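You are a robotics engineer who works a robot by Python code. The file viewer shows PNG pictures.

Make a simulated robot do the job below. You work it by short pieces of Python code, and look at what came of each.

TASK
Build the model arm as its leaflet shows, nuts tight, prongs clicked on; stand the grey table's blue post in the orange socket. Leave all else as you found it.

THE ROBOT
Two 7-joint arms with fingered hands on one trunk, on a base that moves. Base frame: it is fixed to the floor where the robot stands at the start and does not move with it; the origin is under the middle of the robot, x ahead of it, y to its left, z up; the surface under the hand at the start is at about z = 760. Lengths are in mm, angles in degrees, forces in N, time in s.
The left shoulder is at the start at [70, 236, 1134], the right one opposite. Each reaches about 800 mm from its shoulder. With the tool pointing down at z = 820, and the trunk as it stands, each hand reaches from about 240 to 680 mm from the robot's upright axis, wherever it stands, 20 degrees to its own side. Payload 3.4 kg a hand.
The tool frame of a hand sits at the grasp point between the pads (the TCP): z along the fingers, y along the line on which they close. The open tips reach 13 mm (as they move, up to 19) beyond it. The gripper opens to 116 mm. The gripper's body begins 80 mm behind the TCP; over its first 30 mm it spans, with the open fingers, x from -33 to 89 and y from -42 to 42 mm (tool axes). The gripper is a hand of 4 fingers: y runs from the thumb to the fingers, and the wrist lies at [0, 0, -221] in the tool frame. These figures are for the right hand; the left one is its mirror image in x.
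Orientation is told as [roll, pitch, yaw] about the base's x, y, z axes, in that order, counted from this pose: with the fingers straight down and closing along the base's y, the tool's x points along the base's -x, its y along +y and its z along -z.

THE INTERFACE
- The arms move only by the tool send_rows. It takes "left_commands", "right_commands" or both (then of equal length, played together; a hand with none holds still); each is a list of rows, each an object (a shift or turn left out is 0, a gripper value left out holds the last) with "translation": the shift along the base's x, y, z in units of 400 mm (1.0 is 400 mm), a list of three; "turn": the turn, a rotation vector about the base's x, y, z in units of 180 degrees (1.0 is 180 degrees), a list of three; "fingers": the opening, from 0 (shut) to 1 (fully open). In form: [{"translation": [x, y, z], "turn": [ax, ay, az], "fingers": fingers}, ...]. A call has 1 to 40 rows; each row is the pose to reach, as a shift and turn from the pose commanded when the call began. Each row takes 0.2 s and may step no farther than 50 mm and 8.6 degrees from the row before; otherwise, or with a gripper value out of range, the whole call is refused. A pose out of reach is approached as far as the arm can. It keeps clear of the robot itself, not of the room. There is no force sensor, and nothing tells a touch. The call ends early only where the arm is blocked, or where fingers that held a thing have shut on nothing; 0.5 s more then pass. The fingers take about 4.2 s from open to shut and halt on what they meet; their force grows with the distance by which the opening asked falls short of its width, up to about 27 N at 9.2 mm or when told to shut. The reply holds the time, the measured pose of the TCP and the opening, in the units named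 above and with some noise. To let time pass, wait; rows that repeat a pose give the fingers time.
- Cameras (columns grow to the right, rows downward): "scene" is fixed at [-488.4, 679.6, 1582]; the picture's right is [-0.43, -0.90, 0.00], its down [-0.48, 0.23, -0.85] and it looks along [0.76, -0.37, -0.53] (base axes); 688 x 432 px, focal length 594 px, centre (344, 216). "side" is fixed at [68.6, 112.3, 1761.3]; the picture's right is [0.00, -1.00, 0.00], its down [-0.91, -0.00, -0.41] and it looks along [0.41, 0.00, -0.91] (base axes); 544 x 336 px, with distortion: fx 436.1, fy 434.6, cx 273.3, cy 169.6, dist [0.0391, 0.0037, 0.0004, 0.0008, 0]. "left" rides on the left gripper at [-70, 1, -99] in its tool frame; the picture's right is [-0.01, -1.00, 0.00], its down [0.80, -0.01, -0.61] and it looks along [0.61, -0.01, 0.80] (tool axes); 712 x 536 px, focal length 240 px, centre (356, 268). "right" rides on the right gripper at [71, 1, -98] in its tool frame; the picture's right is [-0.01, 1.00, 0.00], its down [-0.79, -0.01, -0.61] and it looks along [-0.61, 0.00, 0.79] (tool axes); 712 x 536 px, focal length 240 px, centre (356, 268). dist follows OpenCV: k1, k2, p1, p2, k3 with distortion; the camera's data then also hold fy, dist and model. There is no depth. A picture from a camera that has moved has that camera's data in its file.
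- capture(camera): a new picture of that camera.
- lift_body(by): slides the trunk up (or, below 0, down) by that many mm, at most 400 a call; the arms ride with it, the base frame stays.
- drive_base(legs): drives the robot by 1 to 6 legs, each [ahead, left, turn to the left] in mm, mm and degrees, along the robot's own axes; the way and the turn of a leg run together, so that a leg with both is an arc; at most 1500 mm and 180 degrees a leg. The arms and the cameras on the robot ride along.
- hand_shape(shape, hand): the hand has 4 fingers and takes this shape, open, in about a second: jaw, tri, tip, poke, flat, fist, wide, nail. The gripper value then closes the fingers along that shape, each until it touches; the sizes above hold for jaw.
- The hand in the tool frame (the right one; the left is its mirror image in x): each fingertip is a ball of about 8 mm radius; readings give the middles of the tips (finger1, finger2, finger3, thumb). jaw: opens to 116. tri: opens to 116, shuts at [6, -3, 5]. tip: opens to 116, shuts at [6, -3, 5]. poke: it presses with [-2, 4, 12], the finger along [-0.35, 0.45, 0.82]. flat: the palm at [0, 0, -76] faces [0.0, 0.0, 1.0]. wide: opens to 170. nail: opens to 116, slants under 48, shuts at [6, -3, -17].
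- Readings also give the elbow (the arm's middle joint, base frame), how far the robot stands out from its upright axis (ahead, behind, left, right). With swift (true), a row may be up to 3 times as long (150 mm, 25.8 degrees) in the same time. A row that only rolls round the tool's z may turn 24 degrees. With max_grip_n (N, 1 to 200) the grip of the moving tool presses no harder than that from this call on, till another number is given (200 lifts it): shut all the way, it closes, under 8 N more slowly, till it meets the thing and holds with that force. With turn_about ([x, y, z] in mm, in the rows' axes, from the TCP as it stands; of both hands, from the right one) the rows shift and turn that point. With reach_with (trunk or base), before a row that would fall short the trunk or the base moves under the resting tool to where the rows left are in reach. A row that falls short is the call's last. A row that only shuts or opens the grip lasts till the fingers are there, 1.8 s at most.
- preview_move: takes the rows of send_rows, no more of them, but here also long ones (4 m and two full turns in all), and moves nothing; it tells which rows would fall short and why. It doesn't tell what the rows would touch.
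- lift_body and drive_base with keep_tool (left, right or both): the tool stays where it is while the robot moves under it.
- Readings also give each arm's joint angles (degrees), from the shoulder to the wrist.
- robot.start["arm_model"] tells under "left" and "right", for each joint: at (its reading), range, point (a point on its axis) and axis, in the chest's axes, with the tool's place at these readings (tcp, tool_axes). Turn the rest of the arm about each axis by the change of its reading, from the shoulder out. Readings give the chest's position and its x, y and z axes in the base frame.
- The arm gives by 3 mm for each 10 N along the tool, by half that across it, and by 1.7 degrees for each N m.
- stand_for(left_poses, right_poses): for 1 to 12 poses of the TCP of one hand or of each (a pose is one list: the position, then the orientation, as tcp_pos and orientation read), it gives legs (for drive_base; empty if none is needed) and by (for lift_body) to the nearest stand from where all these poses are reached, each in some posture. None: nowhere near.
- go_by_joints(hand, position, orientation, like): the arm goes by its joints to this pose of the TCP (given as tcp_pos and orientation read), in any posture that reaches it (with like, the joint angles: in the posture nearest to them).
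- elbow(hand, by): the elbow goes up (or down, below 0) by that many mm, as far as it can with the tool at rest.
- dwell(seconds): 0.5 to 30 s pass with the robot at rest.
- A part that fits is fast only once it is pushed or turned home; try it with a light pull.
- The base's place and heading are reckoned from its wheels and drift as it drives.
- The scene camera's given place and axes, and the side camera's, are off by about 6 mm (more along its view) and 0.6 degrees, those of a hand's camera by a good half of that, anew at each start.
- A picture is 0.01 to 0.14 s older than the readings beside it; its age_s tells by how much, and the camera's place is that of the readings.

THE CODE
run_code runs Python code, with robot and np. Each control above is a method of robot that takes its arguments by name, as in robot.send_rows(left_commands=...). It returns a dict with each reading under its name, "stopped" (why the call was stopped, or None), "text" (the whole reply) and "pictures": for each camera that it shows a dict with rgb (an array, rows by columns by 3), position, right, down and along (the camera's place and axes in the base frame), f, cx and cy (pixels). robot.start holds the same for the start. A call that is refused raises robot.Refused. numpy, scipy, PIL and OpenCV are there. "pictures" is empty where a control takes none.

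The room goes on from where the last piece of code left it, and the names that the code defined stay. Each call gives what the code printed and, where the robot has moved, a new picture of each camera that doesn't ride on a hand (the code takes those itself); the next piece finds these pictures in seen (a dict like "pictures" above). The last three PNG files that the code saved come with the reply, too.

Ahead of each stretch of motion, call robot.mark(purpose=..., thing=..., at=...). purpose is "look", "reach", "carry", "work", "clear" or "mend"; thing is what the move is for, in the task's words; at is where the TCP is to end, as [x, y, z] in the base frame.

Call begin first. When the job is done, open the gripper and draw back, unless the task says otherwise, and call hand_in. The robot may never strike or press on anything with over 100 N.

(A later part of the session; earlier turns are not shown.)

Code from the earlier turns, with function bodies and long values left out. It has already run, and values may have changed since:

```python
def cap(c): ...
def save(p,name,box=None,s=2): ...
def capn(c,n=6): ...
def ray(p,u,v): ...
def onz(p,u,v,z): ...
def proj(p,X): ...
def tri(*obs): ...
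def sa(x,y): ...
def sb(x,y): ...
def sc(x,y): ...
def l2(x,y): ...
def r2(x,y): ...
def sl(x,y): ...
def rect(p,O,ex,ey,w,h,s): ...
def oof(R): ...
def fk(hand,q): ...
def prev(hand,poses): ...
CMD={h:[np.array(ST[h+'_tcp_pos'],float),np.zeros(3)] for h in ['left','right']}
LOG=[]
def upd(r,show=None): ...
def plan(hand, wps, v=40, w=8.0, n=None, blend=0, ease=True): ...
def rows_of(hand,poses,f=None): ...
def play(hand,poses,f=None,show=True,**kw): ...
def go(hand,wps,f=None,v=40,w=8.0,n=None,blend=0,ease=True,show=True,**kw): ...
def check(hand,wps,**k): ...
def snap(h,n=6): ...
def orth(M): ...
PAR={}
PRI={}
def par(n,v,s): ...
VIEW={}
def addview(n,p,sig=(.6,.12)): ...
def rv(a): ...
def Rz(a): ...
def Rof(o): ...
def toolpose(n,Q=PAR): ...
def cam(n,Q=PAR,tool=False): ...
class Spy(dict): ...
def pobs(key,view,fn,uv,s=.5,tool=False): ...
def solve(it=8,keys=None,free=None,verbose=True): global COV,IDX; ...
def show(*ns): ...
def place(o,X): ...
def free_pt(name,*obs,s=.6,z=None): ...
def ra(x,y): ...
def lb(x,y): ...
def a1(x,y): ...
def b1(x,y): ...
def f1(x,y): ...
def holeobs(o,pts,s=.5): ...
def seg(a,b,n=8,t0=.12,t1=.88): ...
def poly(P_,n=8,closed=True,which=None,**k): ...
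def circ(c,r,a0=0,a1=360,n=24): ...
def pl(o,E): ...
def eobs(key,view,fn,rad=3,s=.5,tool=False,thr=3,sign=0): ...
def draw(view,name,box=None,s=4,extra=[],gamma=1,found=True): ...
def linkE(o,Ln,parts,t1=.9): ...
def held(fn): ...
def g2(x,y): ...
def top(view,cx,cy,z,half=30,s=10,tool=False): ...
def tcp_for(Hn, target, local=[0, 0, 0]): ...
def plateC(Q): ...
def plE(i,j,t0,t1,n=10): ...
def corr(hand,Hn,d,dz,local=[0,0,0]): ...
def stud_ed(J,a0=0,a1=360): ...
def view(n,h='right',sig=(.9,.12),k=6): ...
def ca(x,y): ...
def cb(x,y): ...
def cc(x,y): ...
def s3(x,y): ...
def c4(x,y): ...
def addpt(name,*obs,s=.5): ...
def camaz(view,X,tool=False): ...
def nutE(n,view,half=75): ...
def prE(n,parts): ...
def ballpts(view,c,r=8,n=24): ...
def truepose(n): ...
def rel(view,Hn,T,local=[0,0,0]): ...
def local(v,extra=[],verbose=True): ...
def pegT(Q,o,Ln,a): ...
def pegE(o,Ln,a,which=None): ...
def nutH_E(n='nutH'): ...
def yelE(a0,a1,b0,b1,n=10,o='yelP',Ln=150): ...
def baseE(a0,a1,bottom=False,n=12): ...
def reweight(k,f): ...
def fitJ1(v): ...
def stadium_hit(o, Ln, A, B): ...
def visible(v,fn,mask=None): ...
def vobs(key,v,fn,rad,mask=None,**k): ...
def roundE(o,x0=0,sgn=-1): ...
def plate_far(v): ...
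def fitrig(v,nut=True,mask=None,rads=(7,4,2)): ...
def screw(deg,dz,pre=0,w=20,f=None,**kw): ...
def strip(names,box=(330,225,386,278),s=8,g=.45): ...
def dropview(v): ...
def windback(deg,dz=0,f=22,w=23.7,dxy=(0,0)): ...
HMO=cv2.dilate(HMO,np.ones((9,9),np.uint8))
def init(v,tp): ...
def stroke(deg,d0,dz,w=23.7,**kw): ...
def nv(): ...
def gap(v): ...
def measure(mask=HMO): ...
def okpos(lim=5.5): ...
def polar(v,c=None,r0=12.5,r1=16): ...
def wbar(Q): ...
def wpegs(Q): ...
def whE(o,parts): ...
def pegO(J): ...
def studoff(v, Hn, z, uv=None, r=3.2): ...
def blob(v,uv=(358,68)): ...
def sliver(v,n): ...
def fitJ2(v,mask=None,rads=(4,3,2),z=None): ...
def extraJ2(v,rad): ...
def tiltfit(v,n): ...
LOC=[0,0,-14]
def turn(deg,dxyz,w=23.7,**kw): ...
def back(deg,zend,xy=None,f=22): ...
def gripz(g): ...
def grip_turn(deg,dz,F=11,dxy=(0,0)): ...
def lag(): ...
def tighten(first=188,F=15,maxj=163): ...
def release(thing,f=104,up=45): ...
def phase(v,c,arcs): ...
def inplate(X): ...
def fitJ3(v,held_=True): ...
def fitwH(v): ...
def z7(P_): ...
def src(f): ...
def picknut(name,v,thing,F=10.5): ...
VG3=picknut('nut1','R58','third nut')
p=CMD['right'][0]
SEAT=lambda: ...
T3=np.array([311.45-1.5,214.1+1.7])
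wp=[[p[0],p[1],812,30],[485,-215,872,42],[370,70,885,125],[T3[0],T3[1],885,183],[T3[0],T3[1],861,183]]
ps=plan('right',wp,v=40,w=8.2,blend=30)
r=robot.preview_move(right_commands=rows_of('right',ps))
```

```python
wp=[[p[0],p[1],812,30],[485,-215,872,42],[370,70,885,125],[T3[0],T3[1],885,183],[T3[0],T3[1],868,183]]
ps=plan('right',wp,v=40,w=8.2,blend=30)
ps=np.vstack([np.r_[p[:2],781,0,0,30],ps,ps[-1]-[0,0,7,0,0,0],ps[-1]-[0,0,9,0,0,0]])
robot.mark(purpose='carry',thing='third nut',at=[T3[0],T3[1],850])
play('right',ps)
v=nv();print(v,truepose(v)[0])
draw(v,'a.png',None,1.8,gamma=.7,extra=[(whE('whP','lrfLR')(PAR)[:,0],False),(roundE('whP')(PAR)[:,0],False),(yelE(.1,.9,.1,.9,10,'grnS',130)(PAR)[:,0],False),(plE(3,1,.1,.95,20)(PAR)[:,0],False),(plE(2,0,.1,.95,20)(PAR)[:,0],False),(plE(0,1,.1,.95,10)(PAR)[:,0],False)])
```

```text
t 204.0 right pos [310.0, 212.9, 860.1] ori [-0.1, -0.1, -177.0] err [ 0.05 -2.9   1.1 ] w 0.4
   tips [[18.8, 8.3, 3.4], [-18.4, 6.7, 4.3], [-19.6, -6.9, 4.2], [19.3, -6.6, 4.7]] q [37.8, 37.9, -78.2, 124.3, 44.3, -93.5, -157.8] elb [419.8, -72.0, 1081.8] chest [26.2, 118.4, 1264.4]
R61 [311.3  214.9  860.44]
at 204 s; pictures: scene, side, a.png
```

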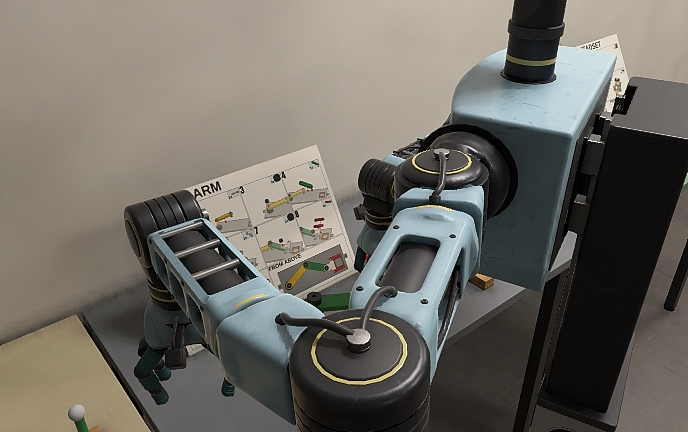

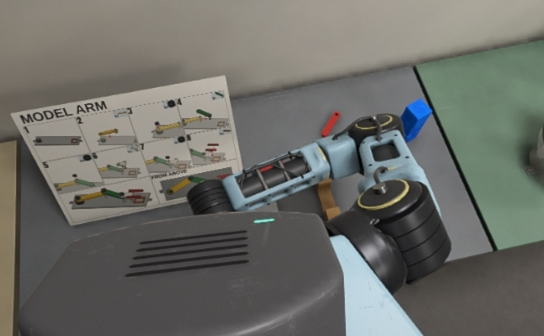

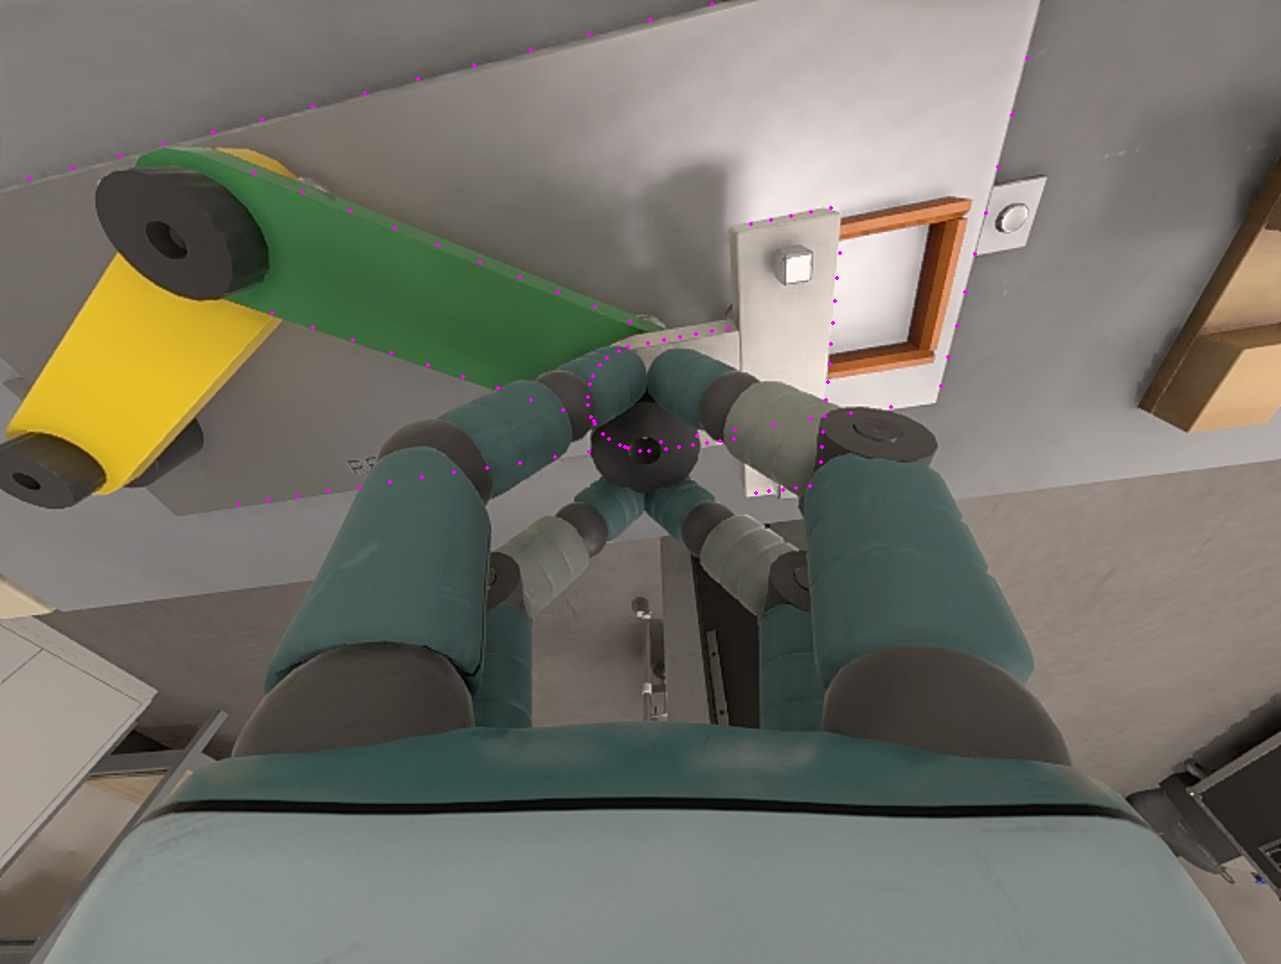

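```python
OCC=[('yelR',150),('grnS',130)]
def whE3(o='whP'):
    def fn(Q):
        B=wbar(Q);w=Q['hw'][0];d=Q['wdm']
        E=[seg([d[1],44,0],[d[1],8,0],10,.05,.95),seg([d[0],44,0],[d[0],22,0],6,.1,.9),
           seg([8,w,0],[30,w,0],6),seg([8,w,-11.6],[30,w,-11.6],5,.3,.9),seg(B[2],B[3],6),seg(B[2]-[0,0,11.6],B[3]-[0,0,11.6],6),seg(B[0],B[1],4,.05,.4)]
        return pl(Q[o],np.concatenate(E))
    return fn
def fitN3(v,mask=None,rads=(3,2,1.2),z=None):
    par('nutH'+v,PAR['nutH'],[.7,1.5,2,.001])
    if z is not None: init(v,z)
    PRI['v_'+v][1][:]=[2,2,2,.2,.2,.3]
    for rad in rads:
        eobs('w',v,whE3(),min(rad,2),s=.4,thr=2)
        vobs('p20',v,plE(2,0,.3,.85,16),rad,mask,s=1.2);eobs('p01',v,plE(0,1,.05,.3,5),rad,s=1.2);eobs('p01b',v,plE(0,1,.6,.95,5),rad,s=1.2)
        eobs('p31',v,plE(3,1,.03,.3,6),rad,s=1.2)
        eobs('g',v,yelE(.25,.8,.25,.6,8,'grnS',130),min(rad,2),s=1)
        eobs('nH',v,nutH_E('nutH'+v),min(rad,3),tool=True,thr=1.5)
        local(v,['nutH'+v],verbose=rad==rads[-1])
    print(v,'tcp',truepose(v)[0],'cmd',VIEW[v]['cmd'],'ori',PAR['v_'+v][3:],'nutH',PAR['nutH'+v],'to seat',rel(v,'nutH'+v,SEAT(),LOC)[:3])
print(LOC)
fitN3('R61');show('v_R61','nutHR61')
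draw('R61','a.png',(310,95,560,300),5,gamma=1)
tiltfit('R61','nutHR61')
draw('R61','b.png',(290,180,430,310),6,gamma=.6)
```

```text
[0, 0, -14]
rms {}
R61 tcp [312.14 214.48 859.7 ] cmd [309.95 215.8  859.     0.     0.   183.  ] ori [ -0.01   0.11 183.18] nutH [-1.23  0.2   0.5   0.  ] to seat [ -1.98  -0.4  -15.29]
v_R61 [310.82 213.35 859.03  -0.01   0.11 183.18] +- [0.1  0.11 0.18 0.09 0.11 0.07]
nutHR61 [-1.23  0.2   0.5   0.  ] +- [0.33 0.06 0.43 0.  ]
nt [-1.67  0.18  1.3   0.    0.39  1.07] +- [0.17 0.03 0.25 0.   0.51 1.  ]
at 204 s; pictures: a.png, b.png
```

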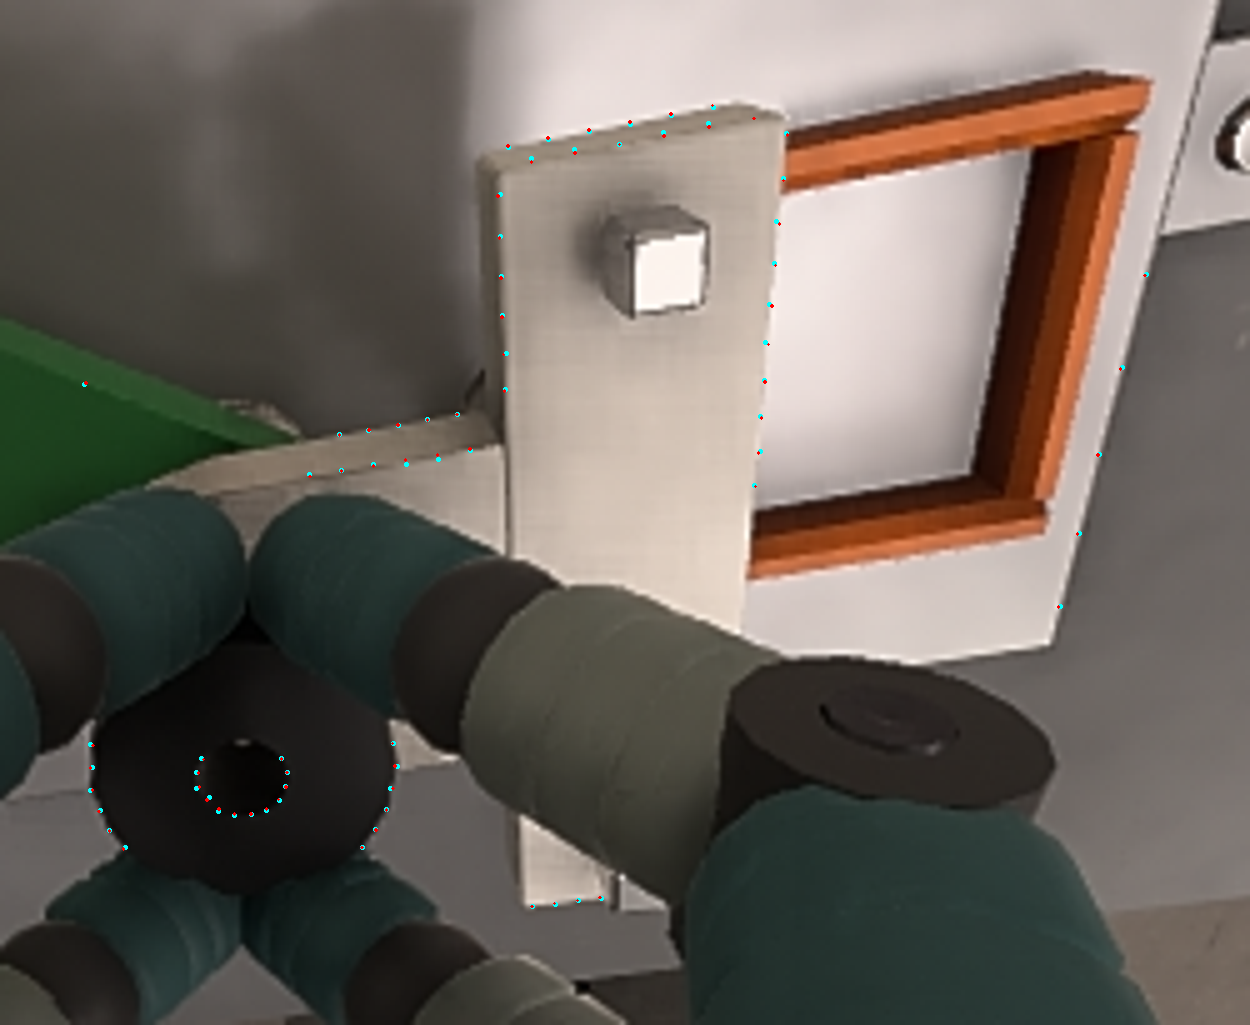

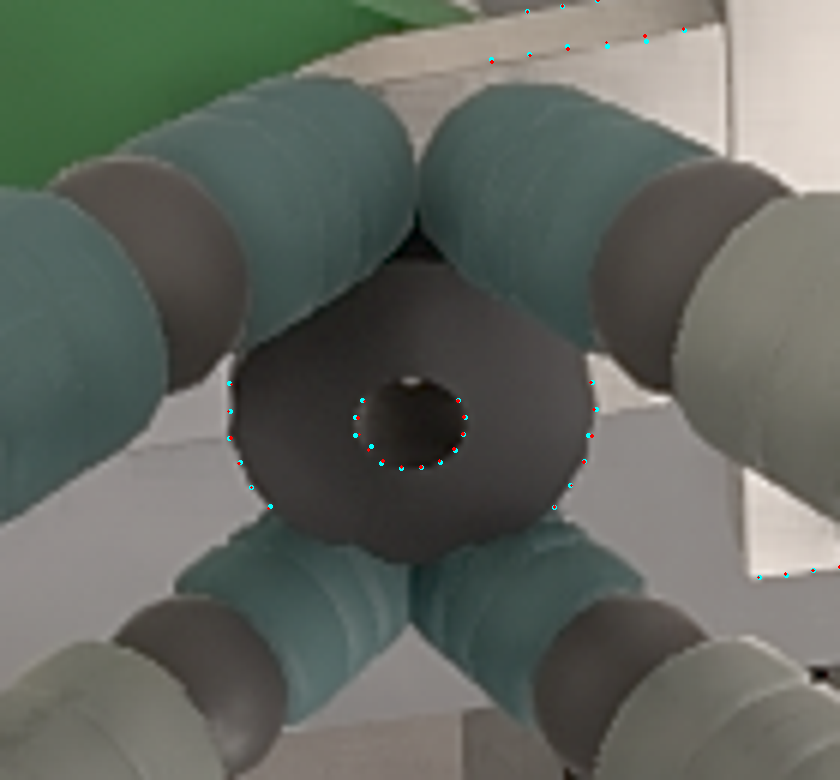

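```python
PAR['J3'][:2]=[311.48,214.1]
def nutrel(v):
    h=PAR['nutH'+v].copy();z=h[2]+(h[0]+.3)/.66
    PAR['nutX']=np.array([-.3,h[1],z,0]);d=rel(v,'nutX',SEAT(),LOC)[:3];print('nut z in hand',round(z,2),'to seat',d);return d
d=nutrel('R61')
a=np.r_[CMD['right'][0],CMD['right'][1]]
b=a+np.r_[d[0],d[1],-3.0,0,0,0]
play('right',np.array([b+[0,0,.6,0,0,0],b]))
v=nv();fitN3(v,z=truepose('R61')[0]+(b-a)[:3]);d=nutrel(v)
draw(v,'a.png',(310,95,560,300),4,gamma=1)
```

```text
nut z in hand -0.91 to seat [ -1.    -0.2  -13.87]
t 204.5 right pos [308.8, 212.2, 858.7] ori [-0.1, -0.1, -177.0] err [-0.15 -3.4   2.7 ] w 0.4
   tips [[18.8, 8.3, 3.4], [-18.4, 6.7, 4.3], [-19.6, -6.9, 4.2], [19.3, -6.6, 4.7]] q [37.7, 37.8, -78.4, 124.0, 44.1, -93.1, -157.9] elb [419.8, -74.2, 1083.9] chest [26.1, 118.5, 1264.4]
rms {}
R62 tcp [311.87 214.14 858.29] cmd [308.95 215.6  856.     0.     0.   183.  ] ori [ -0.06  -0.05 183.27] nutH [-1.11  0.2   0.36  0.  ] to seat [ -1.51   0.09 -13.73]
nut z in hand -0.88 to seat [ -0.69   0.13 -12.49]
at 204 s; pictures: scene, side, a.png
```

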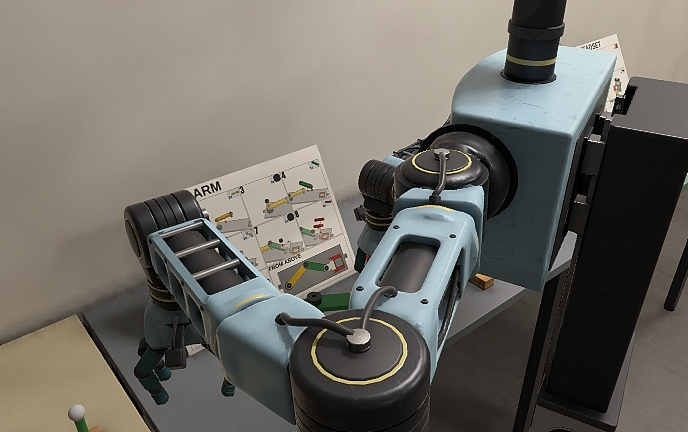

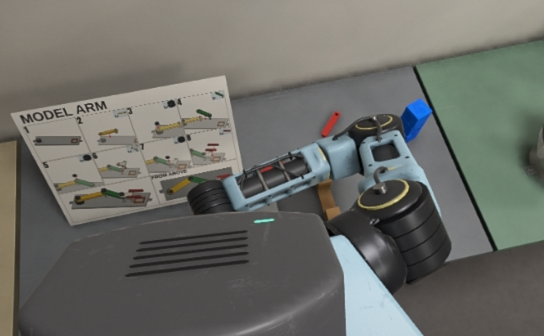

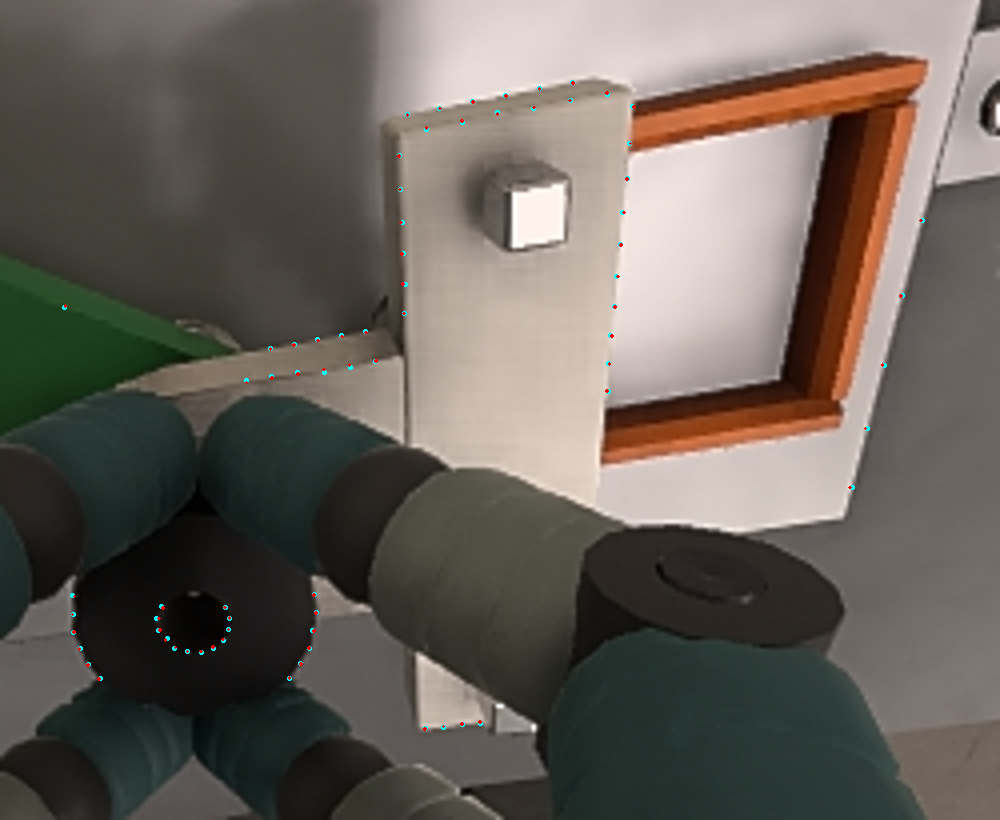

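```python
v=nv();fitN3(v,z=truepose('R62')[0]);d=nutrel(v)
r=robot.capture(camera='right');print({k:r[k] for k in r if k not in('pictures',)})
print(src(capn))
```

```text
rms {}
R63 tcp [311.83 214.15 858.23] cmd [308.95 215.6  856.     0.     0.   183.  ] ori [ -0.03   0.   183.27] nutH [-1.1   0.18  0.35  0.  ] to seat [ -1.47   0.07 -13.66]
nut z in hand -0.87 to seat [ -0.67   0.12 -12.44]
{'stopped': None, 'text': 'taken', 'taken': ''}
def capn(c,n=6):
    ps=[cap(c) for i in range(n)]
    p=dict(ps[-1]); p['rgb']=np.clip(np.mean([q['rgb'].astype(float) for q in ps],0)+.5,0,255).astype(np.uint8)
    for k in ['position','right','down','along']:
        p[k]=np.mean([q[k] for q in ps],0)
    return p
at 204 s; pictures: none, as the robot has not moved
```

```python
a=np.r_[CMD['right'][0],CMD['right'][1]]
b=a+np.r_[-.5,.1,-1.6,0,0,0]
play('right',np.array([b+[0,0,.5,0,0,0],b+[0,0,.2,0,0,0],b]))
v=nv();fitN3(v,z=truepose('R63')[0]+(b-a)[:3]);d=nutrel(v)
```

```text
t 205.3 right pos [310.4, 213.4, 855.1] ori [-0.1, -0.1, -177.0] err [ 1.95 -2.3   0.7 ] w 0.4
   tips [[18.8, 8.3, 3.4], [-18.4, 6.7, 4.3], [-19.6, -6.9, 4.2], [19.3, -6.6, 4.7]] q [37.5, 37.7, -78.7, 123.8, 43.8, -92.9, -157.8] elb [419.8, -74.2, 1083.9] chest [26.1, 118.5, 1264.4]
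rms {}
R64 tcp [310.94 213.93 855.62] cmd [308.45 215.7  854.4    0.     0.   183.  ] ori [ -0.04   0.03 183.23] nutH [-0.74  0.28 -0.02  0.  ] to seat [ -0.23   0.41 -10.68]
nut z in hand -0.69 to seat [  0.21   0.43 -10.01]
at 205 s; pictures: scene, side
```

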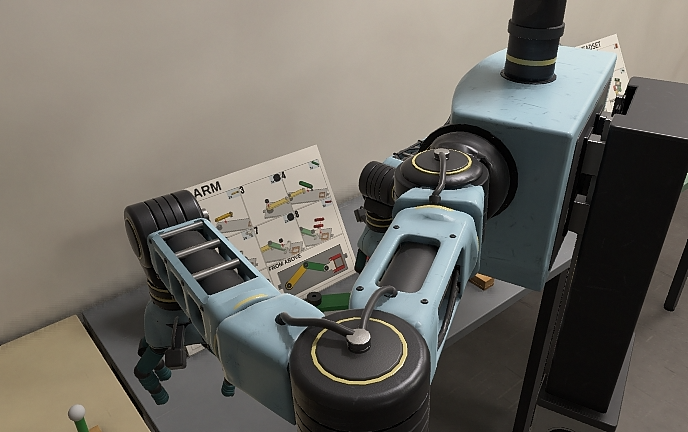

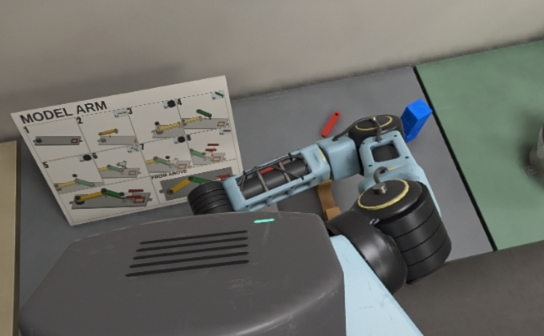

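```python
a=np.r_[CMD['right'][0],CMD['right'][1]]
b=a+np.r_[.2,.5,0,0,0,0]
play('right',np.array([b-[0,0,z,0,0,0] for z in(.1,.8,2,3.4,4.6,5.2)]))
v=nv();fitN3(v,z=truepose('R64')[0]+[.2,.5,-4.3]);d=nutrel(v);print(gap(v));tiltfit(v,'nutH'+v)
strip(['R64',v]).save('a.png')
```

```text
t 206.8 right pos [309.5, 213.1, 850.2] ori [0.0, 0.0, -177.0] err [ 0.85 -3.1   1.  ] w 0.3
   tips [[18.8, 8.3, 3.4], [-18.4, 6.7, 4.3], [-19.6, -6.9, 4.2], [19.3, -6.6, 4.7]] q [37.3, 37.5, -79.1, 123.1, 43.2, -92.4, -157.9] elb [419.9, -71.1, 1078.2] chest [26.6, 118.6, 1264.4]
rms {}
R65 tcp [310.84 214.25 851.15] cmd [308.65 216.2  849.2    0.     0.   183.  ] ori [ -0.03   0.07 183.23] nutH [-0.82  0.11 -0.34  0.  ] to seat [-0.2  -0.08 -5.9 ]
nut z in hand -1.13 to seat [ 0.31 -0.05 -5.11]
5.584604897013855
nt [-1.17  0.14  0.16  0.   -0.33 -0.05] +- [0.17 0.03 0.26 0.   0.52 1.  ]
at 207 s; pictures: scene, side, a.png
```

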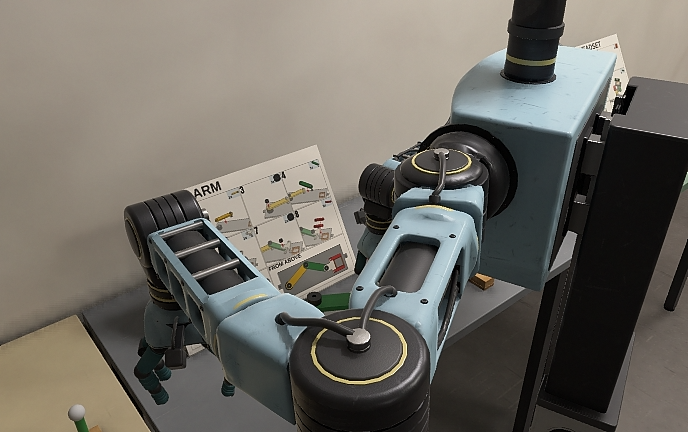

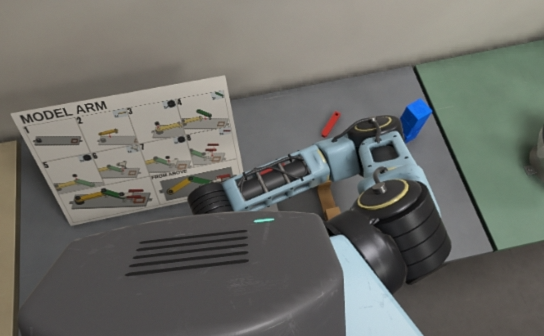

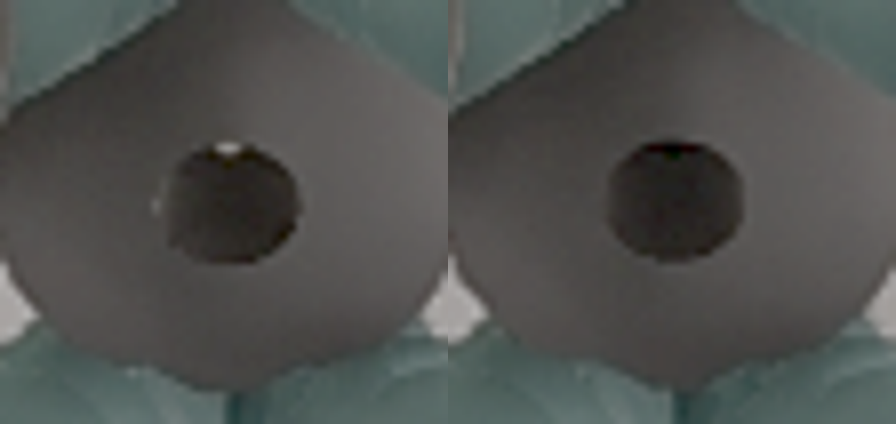

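```python
for s,c_ in LOG[-45:-14]:
    print(s['t'],np.round(c_['right'][0],1),round(c_['right'][1][2],1),'err',np.round(np.array(s['right_tcp_pos'])-c_['right'][0],1),'lag',round((s['right_orientation'][2]-c_['right'][1][2]+180)%360-180,1),'w',s['right_grip_width'],'j7',s['right_joint angles'][6],[t[1] for t in s['right_fingertips']],s['stopped'])
```

```text
103.0 [334.8 273.4 843.8] -106.2 err [-1.3 -2.1 -0.9] lag -0.2 w 35.7 j7 126.4 [23.7, 24.3, -24.0, -23.8] None
104.2 [336.1 273.9 830.9] -106.4 err [-0.6 -1.1 -0.7] lag -0.0 w 35.7 j7 125.3 [23.7, 24.3, -24.0, -23.8] None
104.6 [335.1 273.8 829.4] -106.4 err [-0.3 -0.9 -0.2] lag -0.0 w 35.7 j7 125.4 [23.7, 24.3, -24.0, -23.8] None
105.1 [335.1 273.8 829.4] -106.4 err [-0.5 -1.1 -0.3] lag -0.0 w 35.7 j7 125.4 [23.7, 24.3, -24.0, -23.8] None
106.9 [334.6 274.1 816.9] -106.4 err [ 0.7 -1.3 -0.1] lag -0.0 w 35.7 j7 124.7 [23.7, 24.3, -24.0, -24.7] None
109.1 [334.6 274.1 868. ] -106.4 err [ 1.4 -0.4  0.4] lag -0.0 w 57.5 j7 126.6 [36.5, 37.2, -37.0, -37.5] None
114.2 [647.1 101.2 812. ] 60.0 err [-2.  -1.6  0.6] lag 0.0 w 24.7 j7 -95.2 [21.7, 21.4, -20.7, -20.7] None
115.5 [648.8 103.  774.6] 60.0 err [ 0.2 -0.8  0.2] lag -0.1 w 24.7 j7 -98.8 [21.7, 21.4, -20.7, -20.7] None
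117.4 [647.3 102.2 774.2] 60.0 err [ 0.6 -2.9  0.3] lag 0.0 w 0.1 j7 -98.5 [4.6, 5.5, -6.9, 0.6] None
121.8 [354.4 338.6 860. ] 183.0 err [-0.6 -0.2 -2.1] lag 0.0 w 0.1 j7 -159.4 [7.1, 5.5, -6.9, -0.6] None
123.0 [355.1 335.5 845.9] 183.0 err [-0.6 -1.2 -0.7] lag -0.1 w 0.1 j7 -159.9 [7.1, 5.5, -6.9, -0.6] None
124.6 [354.4 336.6 837.7] 183.0 err [-0.3 -2.3  3.2] lag 0.0 w 0.1 j7 -160.2 [9.4, 5.5, -6.9, -0.6] None
126.3 [354.2 337.4 838. ] 183.0 err [ 0.4 -2.3  0.8] lag 0.0 w 0.1 j7 -160.2 [9.4, 5.9, -5.4, -0.6] None
129.7 [354.2 338.5 836.4] -147.0 err [ 0.5 -2.1  1.1] lag 0.0 w 0.1 j7 133.4 [9.4, 5.9, -5.0, -0.6] None
134.2 [354.2 338.5 837.6] 183.0 err [ 0.  -0.1 -1. ] lag 0.1 w 23.1 j7 -160.4 [19.0, 18.8, -19.2, -19.4] None
139.0 [354.5 338.7 836.4] -147.0 err [-0.2 -1.8 -0.7] lag -0.2 w 3.9 j7 134.4 [7.9, 5.1, -5.5, -7.5] None
143.5 [354.5 338.7 836.9] 183.0 err [-0.1 -3.  -0.9] lag -0.1 w 22.7 j7 -159.8 [19.8, 19.0, -19.1, -18.3] None
148.3 [354.5 338.7 835.7] -147.0 err [ 0.2 -0.7 -2.4] lag -0.3 w 4.8 j7 135.0 [2.7, 8.3, -10.9, -5.0] None
152.9 [354.5 338.7 835.7] 183.0 err [ 0.3 -2.6  0.7] lag 0.1 w 22.0 j7 -159.9 [19.2, 19.2, -18.9, -19.6] None
157.5 [354.5 338.7 834.5] -147.0 err [ 0.2 -1.1  0.1] lag -0.2 w 0.7 j7 135.8 [7.7, 6.6, -8.5, -5.4] None
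162.0 [354.5 338.7 835.1] 183.0 err [-0.7 -1.8 -0.6] lag 0.0 w 23.0 j7 -159.9 [18.7, 19.9, -18.8, -18.5] None
165.2 [354.5 338.7 834.6] -5.0 err [ 0.5 -1.4 -0.5] lag 0.3 w 5.4 j7 14.8 [4.8, 8.3, -4.4, -7.6] None
166.2 [354.5 338.7 834.5] -51.0 err [ 0.7 -1.5 -0.8] lag 1.1 w 2.9 j7 54.8 [3.2, 6.5, -3.3, -4.8] None
167.1 [354.5 338.7 834.4] -97.0 err [ 0.5 -1.9 -0.8] lag 2.8 w 2.5 j7 93.0 [1.4, 6.5, -3.3, -4.8] None
168.0 [354.5 338.7 834.3] -143.0 err [-0.8 -1.4 -1.9] lag 4.1 w 3.0 j7 129.5 [-0.1, 6.5, -1.0, -6.9] None
168.8 [354.5 338.7 834.3] -155.0 err [-2.3 -2.8 -1. ] lag 5.6 w 2.5 j7 137.8 [-0.9, 7.9, -0.5, -6.9] None
171.1 [354.5 338.7 879.3] -149.4 err [ -4.9  -7.2 -45. ] lag 4.7 w 82.2 j7 133.9 [67.8, 48.6, -70.9, -43.0] stopped in row 6 (right hand): the arm was blocked; the commanded pose is now the measured one
172.8 [349.6 331.5 879.3] -144.7 err [ 1.5  2.6 -2.2] lag -1.2 w 104.0 j7 135.2 [60.3, 60.3, -60.0, -59.1] None
176.1 [488.7 -34.8 858. ] -77.3 err [-2.3 -1.9  0.8] lag -0.2 w 104.0 j7 45.3 [60.3, 60.3, -60.0, -59.1] None
177.5 [491.6 -33.1 819.1] -77.3 err [ 0.4 -2.6 -0.2] lag 0.2 w 104.0 j7 44.4 [60.3, 60.3, -60.0, -59.1] None
179.4 [489.5 -33.5 820.4] -77.3 err [-0.4 -2.  -2. ] lag 0.2 w 51.4 j7 44.8 [25.3, 49.1, -48.7, -23.7] None
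at 207 s; pictures: none, as the robot has not moved
```

```python
ZOFF=1.3;BIAS=np.array([.7,-2.8])
robot.mark(purpose='work',thing='third nut',at=[309,216.3,844])
r=turn(330,[.3,.2,-1.2])
if not r['stopped'] and okpos():
    r=back(330,gripz(4.5))
    v=nv();fitN3(v,HMO,z=CMD['right'][0]+[2.2,-2,1.3]);print('gap',gap(v))
    draw(v,'a.png',(260,95,560,330),4,gamma=.7)
```

```text
t 210.5 right pos [308.4, 212.6, 850.2] ori [0.1, 0.0, -147.2] err [-0.55 -3.8   2.2 ] w 0.3
   tips [[18.9, 8.2, 3.9], [-18.4, 6.7, 4.3], [-19.5, -6.0, 5.2], [19.3, -6.6, 4.7]] q [-18.3, -7.5, -27.0, 122.6, -15.6, -108.7, 110.9] elb [138.7, -30.8, 999.6] chest [25.6, 118.6, 1264.5]
t 215.5 right pos [308.9, 214.9, 849.9] ori [0.3, 0.3, -176.8] err [-0.05 -1.5   0.78] w 23.8
   tips [[18.5, 20.0, 3.6], [-18.2, 18.7, 4.7], [-18.7, -19.1, 3.9], [18.7, -19.0, 4.9]] q [48.5, 37.9, -89.8, 122.8, 48.5, -87.0, -152.4] elb [442.8, -55.5, 1108.9] chest [25.6, 117.6, 1262.7]
rms {}
R66 tcp [311.13 215.08 850.11] cmd [308.95 216.4  849.12   0.     0.   183.  ] ori [  0.26   0.17 183.24] nutH [-1.    0.88  0.09  0.  ] to seat [-0.74 -0.09 -5.3 ]
gap 4.173299495625338
at 215 s; pictures: scene, side, a.png
```

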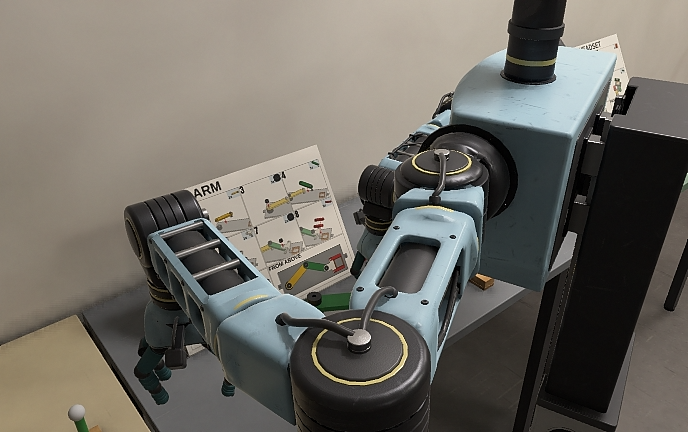

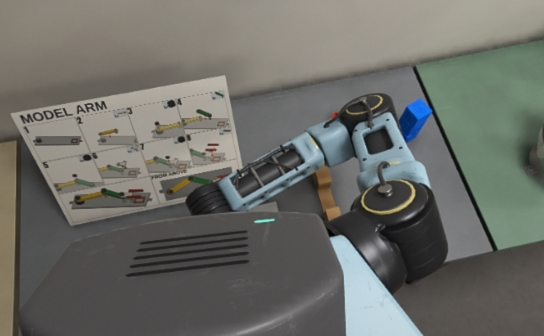

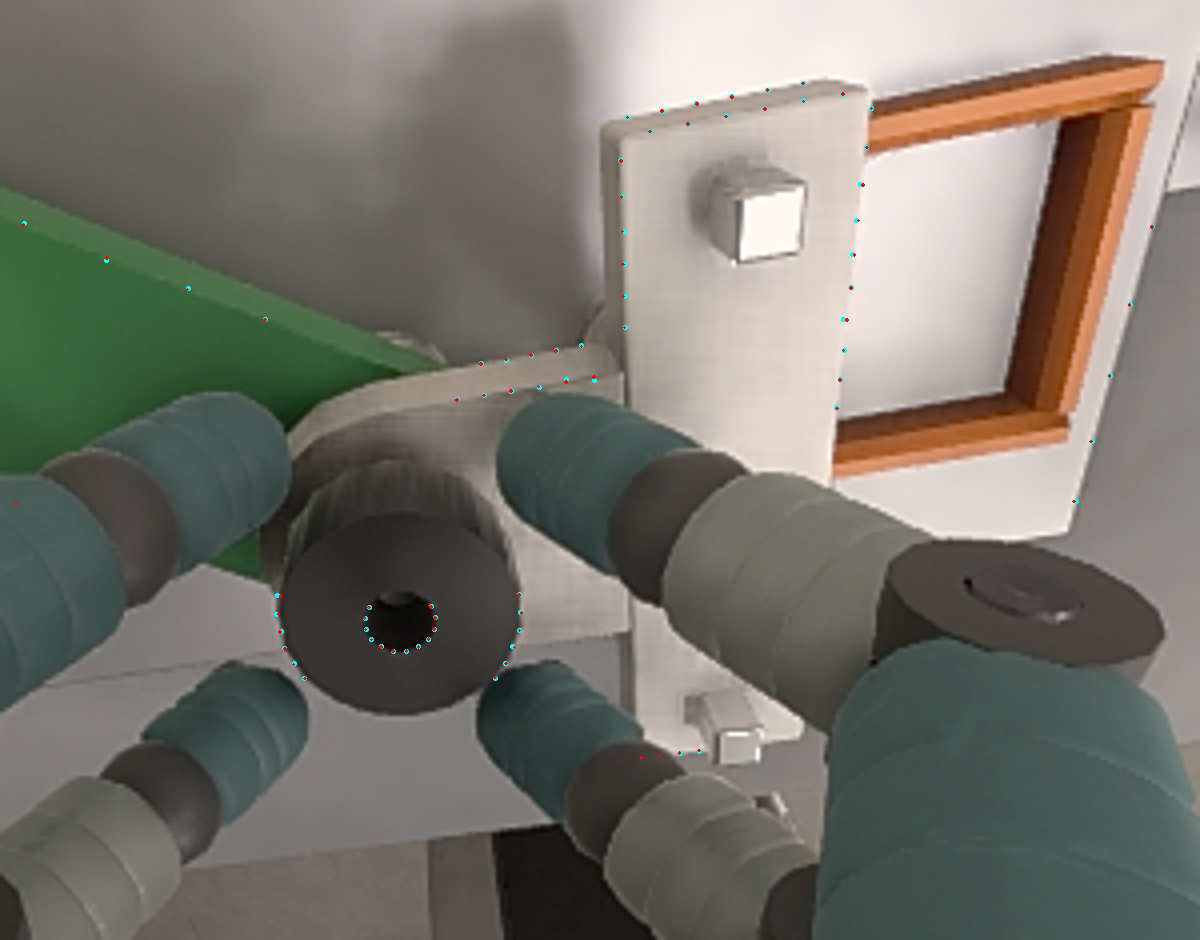

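```python
ZOFF=1.1;g=4.45;vs=['R66']
for i in range(3):
    r=grip_turn(330,-1.15,10.5,dxy=(.15,-.4) if i==0 else (0,0))
    if r['stopped'] or not okpos() or lag()>2.5: print('halt',lag());break
    g-=1.13
    r=back(330,gripz(g))
    v=nv();vs.append(v);fitN3(v,HMO,z=CMD['right'][0]+[2.2,-1.5,1.1]);print('gap',gap(v),'expected',g)
    if r['stopped'] or not okpos() or abs(gap(v)-g)>1.2: break
draw(v,'a.png',(260,95,560,330),4,gamma=.7);strip(vs).save('b.png')
```

```text
t 221.1 right pos [309.5, 211.7, 848.7] ori [0.4, -0.2, -147.2] err [ 0.4  -4.3   0.73] w 2.8
   tips [[19.6, 6.8, 4.3], [-19.2, 8.3, 3.7], [-18.4, -5.6, 4.0], [19.0, -7.3, 3.0]] q [-17.5, -6.6, -27.5, 122.3, -14.8, -109.0, 111.9] elb [144.0, -33.8, 998.6] chest [24.7, 117.4, 1264.6]
t 226.3 right pos [309.0, 213.3, 849.8] ori [0.1, 0.4, -177.2] err [-0.1  -2.7   1.66] w 22.6
   tips [[19.7, 17.7, 5.0], [-18.7, 18.6, 5.0], [-19.0, -18.5, 4.9], [18.0, -20.3, 5.0]] q [48.9, 37.9, -90.4, 122.7, 48.5, -86.5, -151.9] elb [443.2, -56.5, 1108.3] chest [25.0, 119.8, 1263.6]
rms {}
R67 tcp [310.83 215.45 849.77] cmd [309.1  216.   848.14   0.     0.   183.  ] ori [  0.18   0.25 183.13] nutH [-1.2   1.33 -0.89  0.  ] to seat [-0.69 -0.03 -3.98]
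gap 2.9314497768916086 expected 3.3200000000000003
t 230.9 right pos [309.2, 213.1, 847.5] ori [0.1, 0.0, -147.4] err [ 0.1  -2.9   0.51] w 0.0
   tips [[19.0, 6.5, 3.7], [-18.8, 6.6, 3.9], [-19.1, -6.6, 4.2], [19.5, -3.6, 2.8]] q [-18.1, -6.7, -27.2, 122.5, -14.8, -108.4, 111.7] elb [142.0, -34.9, 993.6] chest [24.7, 120.2, 1263.7]
t 235.4 right pos [308.9, 212.4, 848.4] ori [0.1, 0.4, -177.0] err [-0.2  -3.6   1.39] w 22.3
   tips [[19.5, 20.1, 4.9], [-18.8, 19.1, 5.0], [-17.2, -19.1, 4.0], [18.9, -18.4, 4.9]] q [49.1, 38.0, -91.0, 122.6, 48.3, -86.2, -151.9] elb [446.0, -57.5, 1111.7] chest [25.0, 119.8, 1263.8]
rms {}
R68 tcp [310.65 214.29 848.48] cmd [309.1  216.   847.01   0.     0.   183.  ] ori [  0.14   0.28 182.92] nutH [-1.12  0.08 -1.06  0.  ] to seat [-0.38 -0.13 -2.51]
gap 1.9273986548978548 expected 2.1900000000000004
t 240.1 right pos [310.3, 212.5, 847.7] ori [0.4, 0.0, -147.3] err [ 1.2  -3.5   1.84] w 2.8
   tips [[19.2, 7.1, 3.5], [-19.6, 5.7, 4.5], [-18.5, -7.4, 3.3], [19.0, -8.8, 4.5]] q [-17.3, -5.4, -27.8, 122.3, -13.7, -108.7, 113.0] elb [148.3, -38.5, 996.0] chest [24.5, 119.3, 1263.7]
t 244.6 right pos [309.0, 214.6, 848.1] ori [0.2, 0.3, -176.8] err [-0.1  -1.4   1.58] w 23.5
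   tips [[19.3, 19.1, 4.2], [-19.5, 18.8, 3.6], [-18.8, -18.5, 4.1], [17.4, -19.1, 4.5]] q [49.5, 37.9, -91.1, 122.5, 48.9, -86.0, -152.0] elb [445.4, -59.2, 1110.5] chest [25.0, 119.8, 1263.3]
rms {}
R69 tcp [310.74 214.9  848.38] cmd [309.1  216.   846.52   0.     0.   183.  ] ori [  0.17   0.19 183.29] nutH [-1.28  0.84 -1.84  0.  ] to seat [-0.65  0.02 -1.63]
gap 0.6577981960875108 expected 1.0600000000000005
at 245 s; pictures: scene, side, a.png, b.png
```

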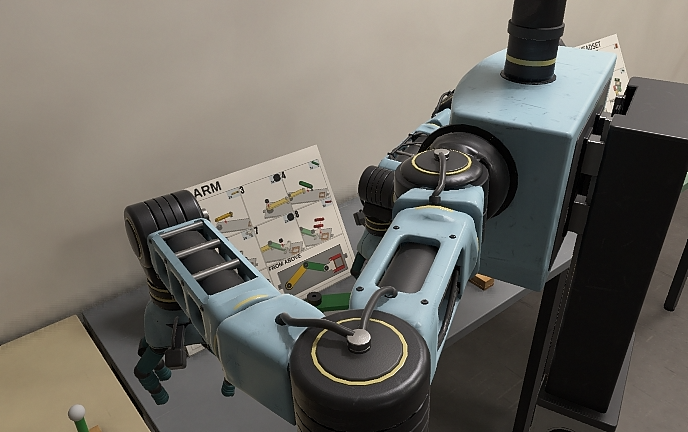

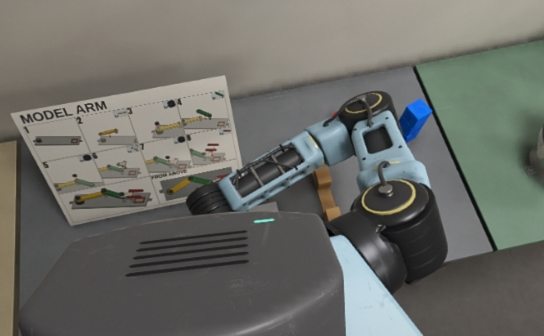

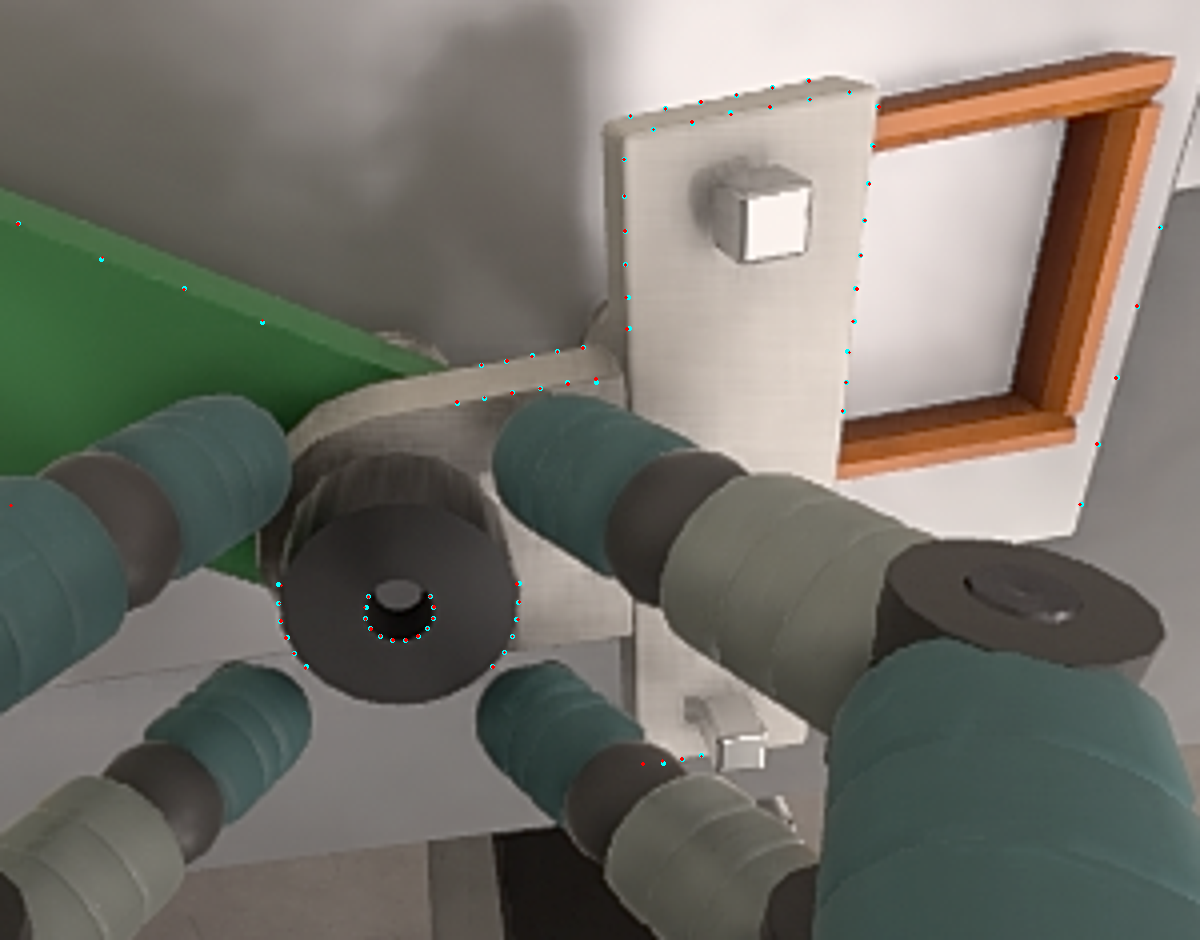

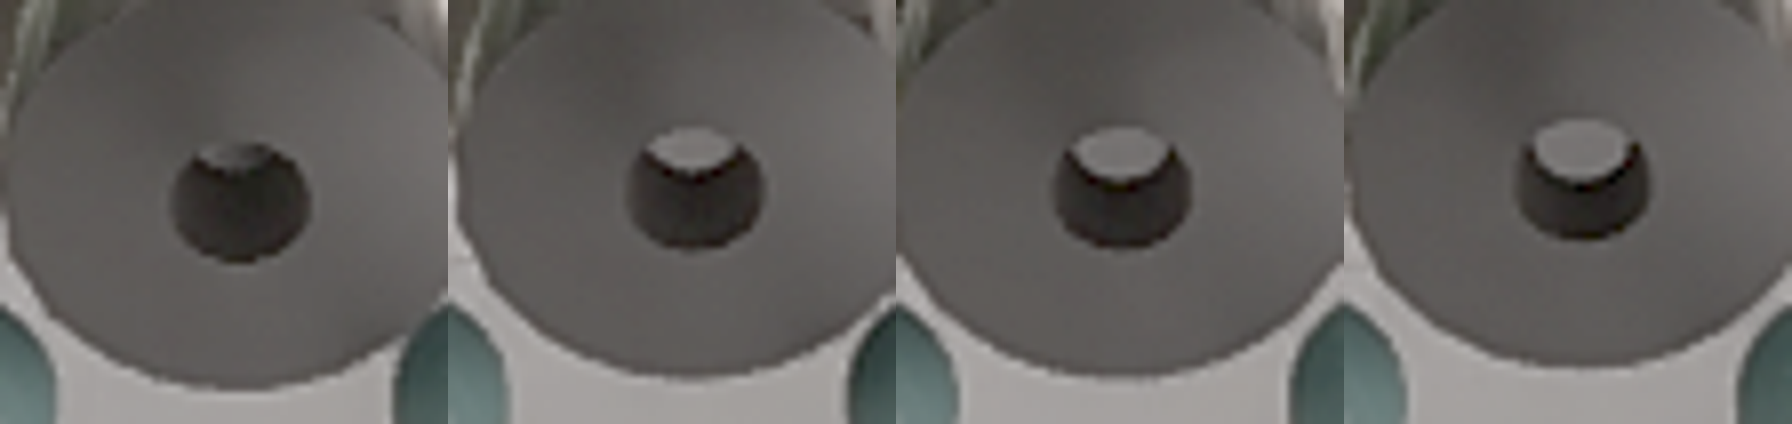

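```python
vs=tighten(first=211,F=15)
print(vs,lag())
for n_,f_ in zip(vs,['a.png','b.png']): draw(n_,f_,(200,120,520,400),3.5,gamma=.6)
```

```text
t 248.2 right pos [308.9, 211.9, 846.2] ori [-0.4, 0.2, -26.8] err [-0.2  -4.1   0.18] w 1.8
   tips [[19.3, 5.6, 2.3], [-18.9, 5.5, 3.2], [-19.0, -1.5, 2.1], [18.6, -3.5, 2.9]] q [5.4, 23.9, -48.7, 122.2, 20.8, -106.4, 27.9] elb [305.4, -85.9, 1009.8] chest [25.9, 118.3, 1263.2]
turned 211 lag 1.1999999999999886
t 249.2 right pos [307.6, 212.2, 846.5] ori [-0.3, -0.1, -71.1] err [-1.5  -3.8   0.58] w 1.4
   tips [[19.4, 2.7, 1.0], [-18.9, 5.5, 3.2], [-18.3, -0.9, 1.9], [18.6, -3.5, 2.9]] q [-3.9, 14.7, -40.1, 122.2, 9.3, -109.4, 60.4] elb [251.0, -78.1, 993.7] chest [25.8, 117.9, 1263.1]
turned 257 lag 2.9000000000000057
t 250.2 right pos [308.6, 213.1, 846.0] ori [0.1, -0.7, -114.8] err [-0.5  -2.9   0.18] w 0.0
   tips [[19.4, 2.7, 1.0], [-19.2, 7.3, 4.4], [-18.3, -0.6, 1.6], [20.5, -4.6, 2.8]] q [-12.0, 3.2, -32.6, 121.8, -4.1, -110.4, 90.6] elb [190.0, -55.4, 991.1] chest [24.3, 119.3, 1263.6]
turned 303 lag 5.199999999999989
t 251.3 right pos [308.5, 213.0, 846.4] ori [-0.4, -0.7, -125.8] err [-0.6  -3.    0.58] w 0.0
   tips [[18.4, 3.2, 2.7], [-19.2, 7.3, 4.4], [-19.0, 0.0, 3.1], [20.1, -6.1, 3.7]] q [-13.5, 0.6, -30.8, 121.9, -6.3, -110.4, 98.5] elb [175.1, -52.9, 990.9] chest [24.0, 118.7, 1262.5]
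lag 6.199999999999989
['R70', 'R71'] 6.199999999999989
at 252 s; pictures: scene, side, a.png, b.png
```

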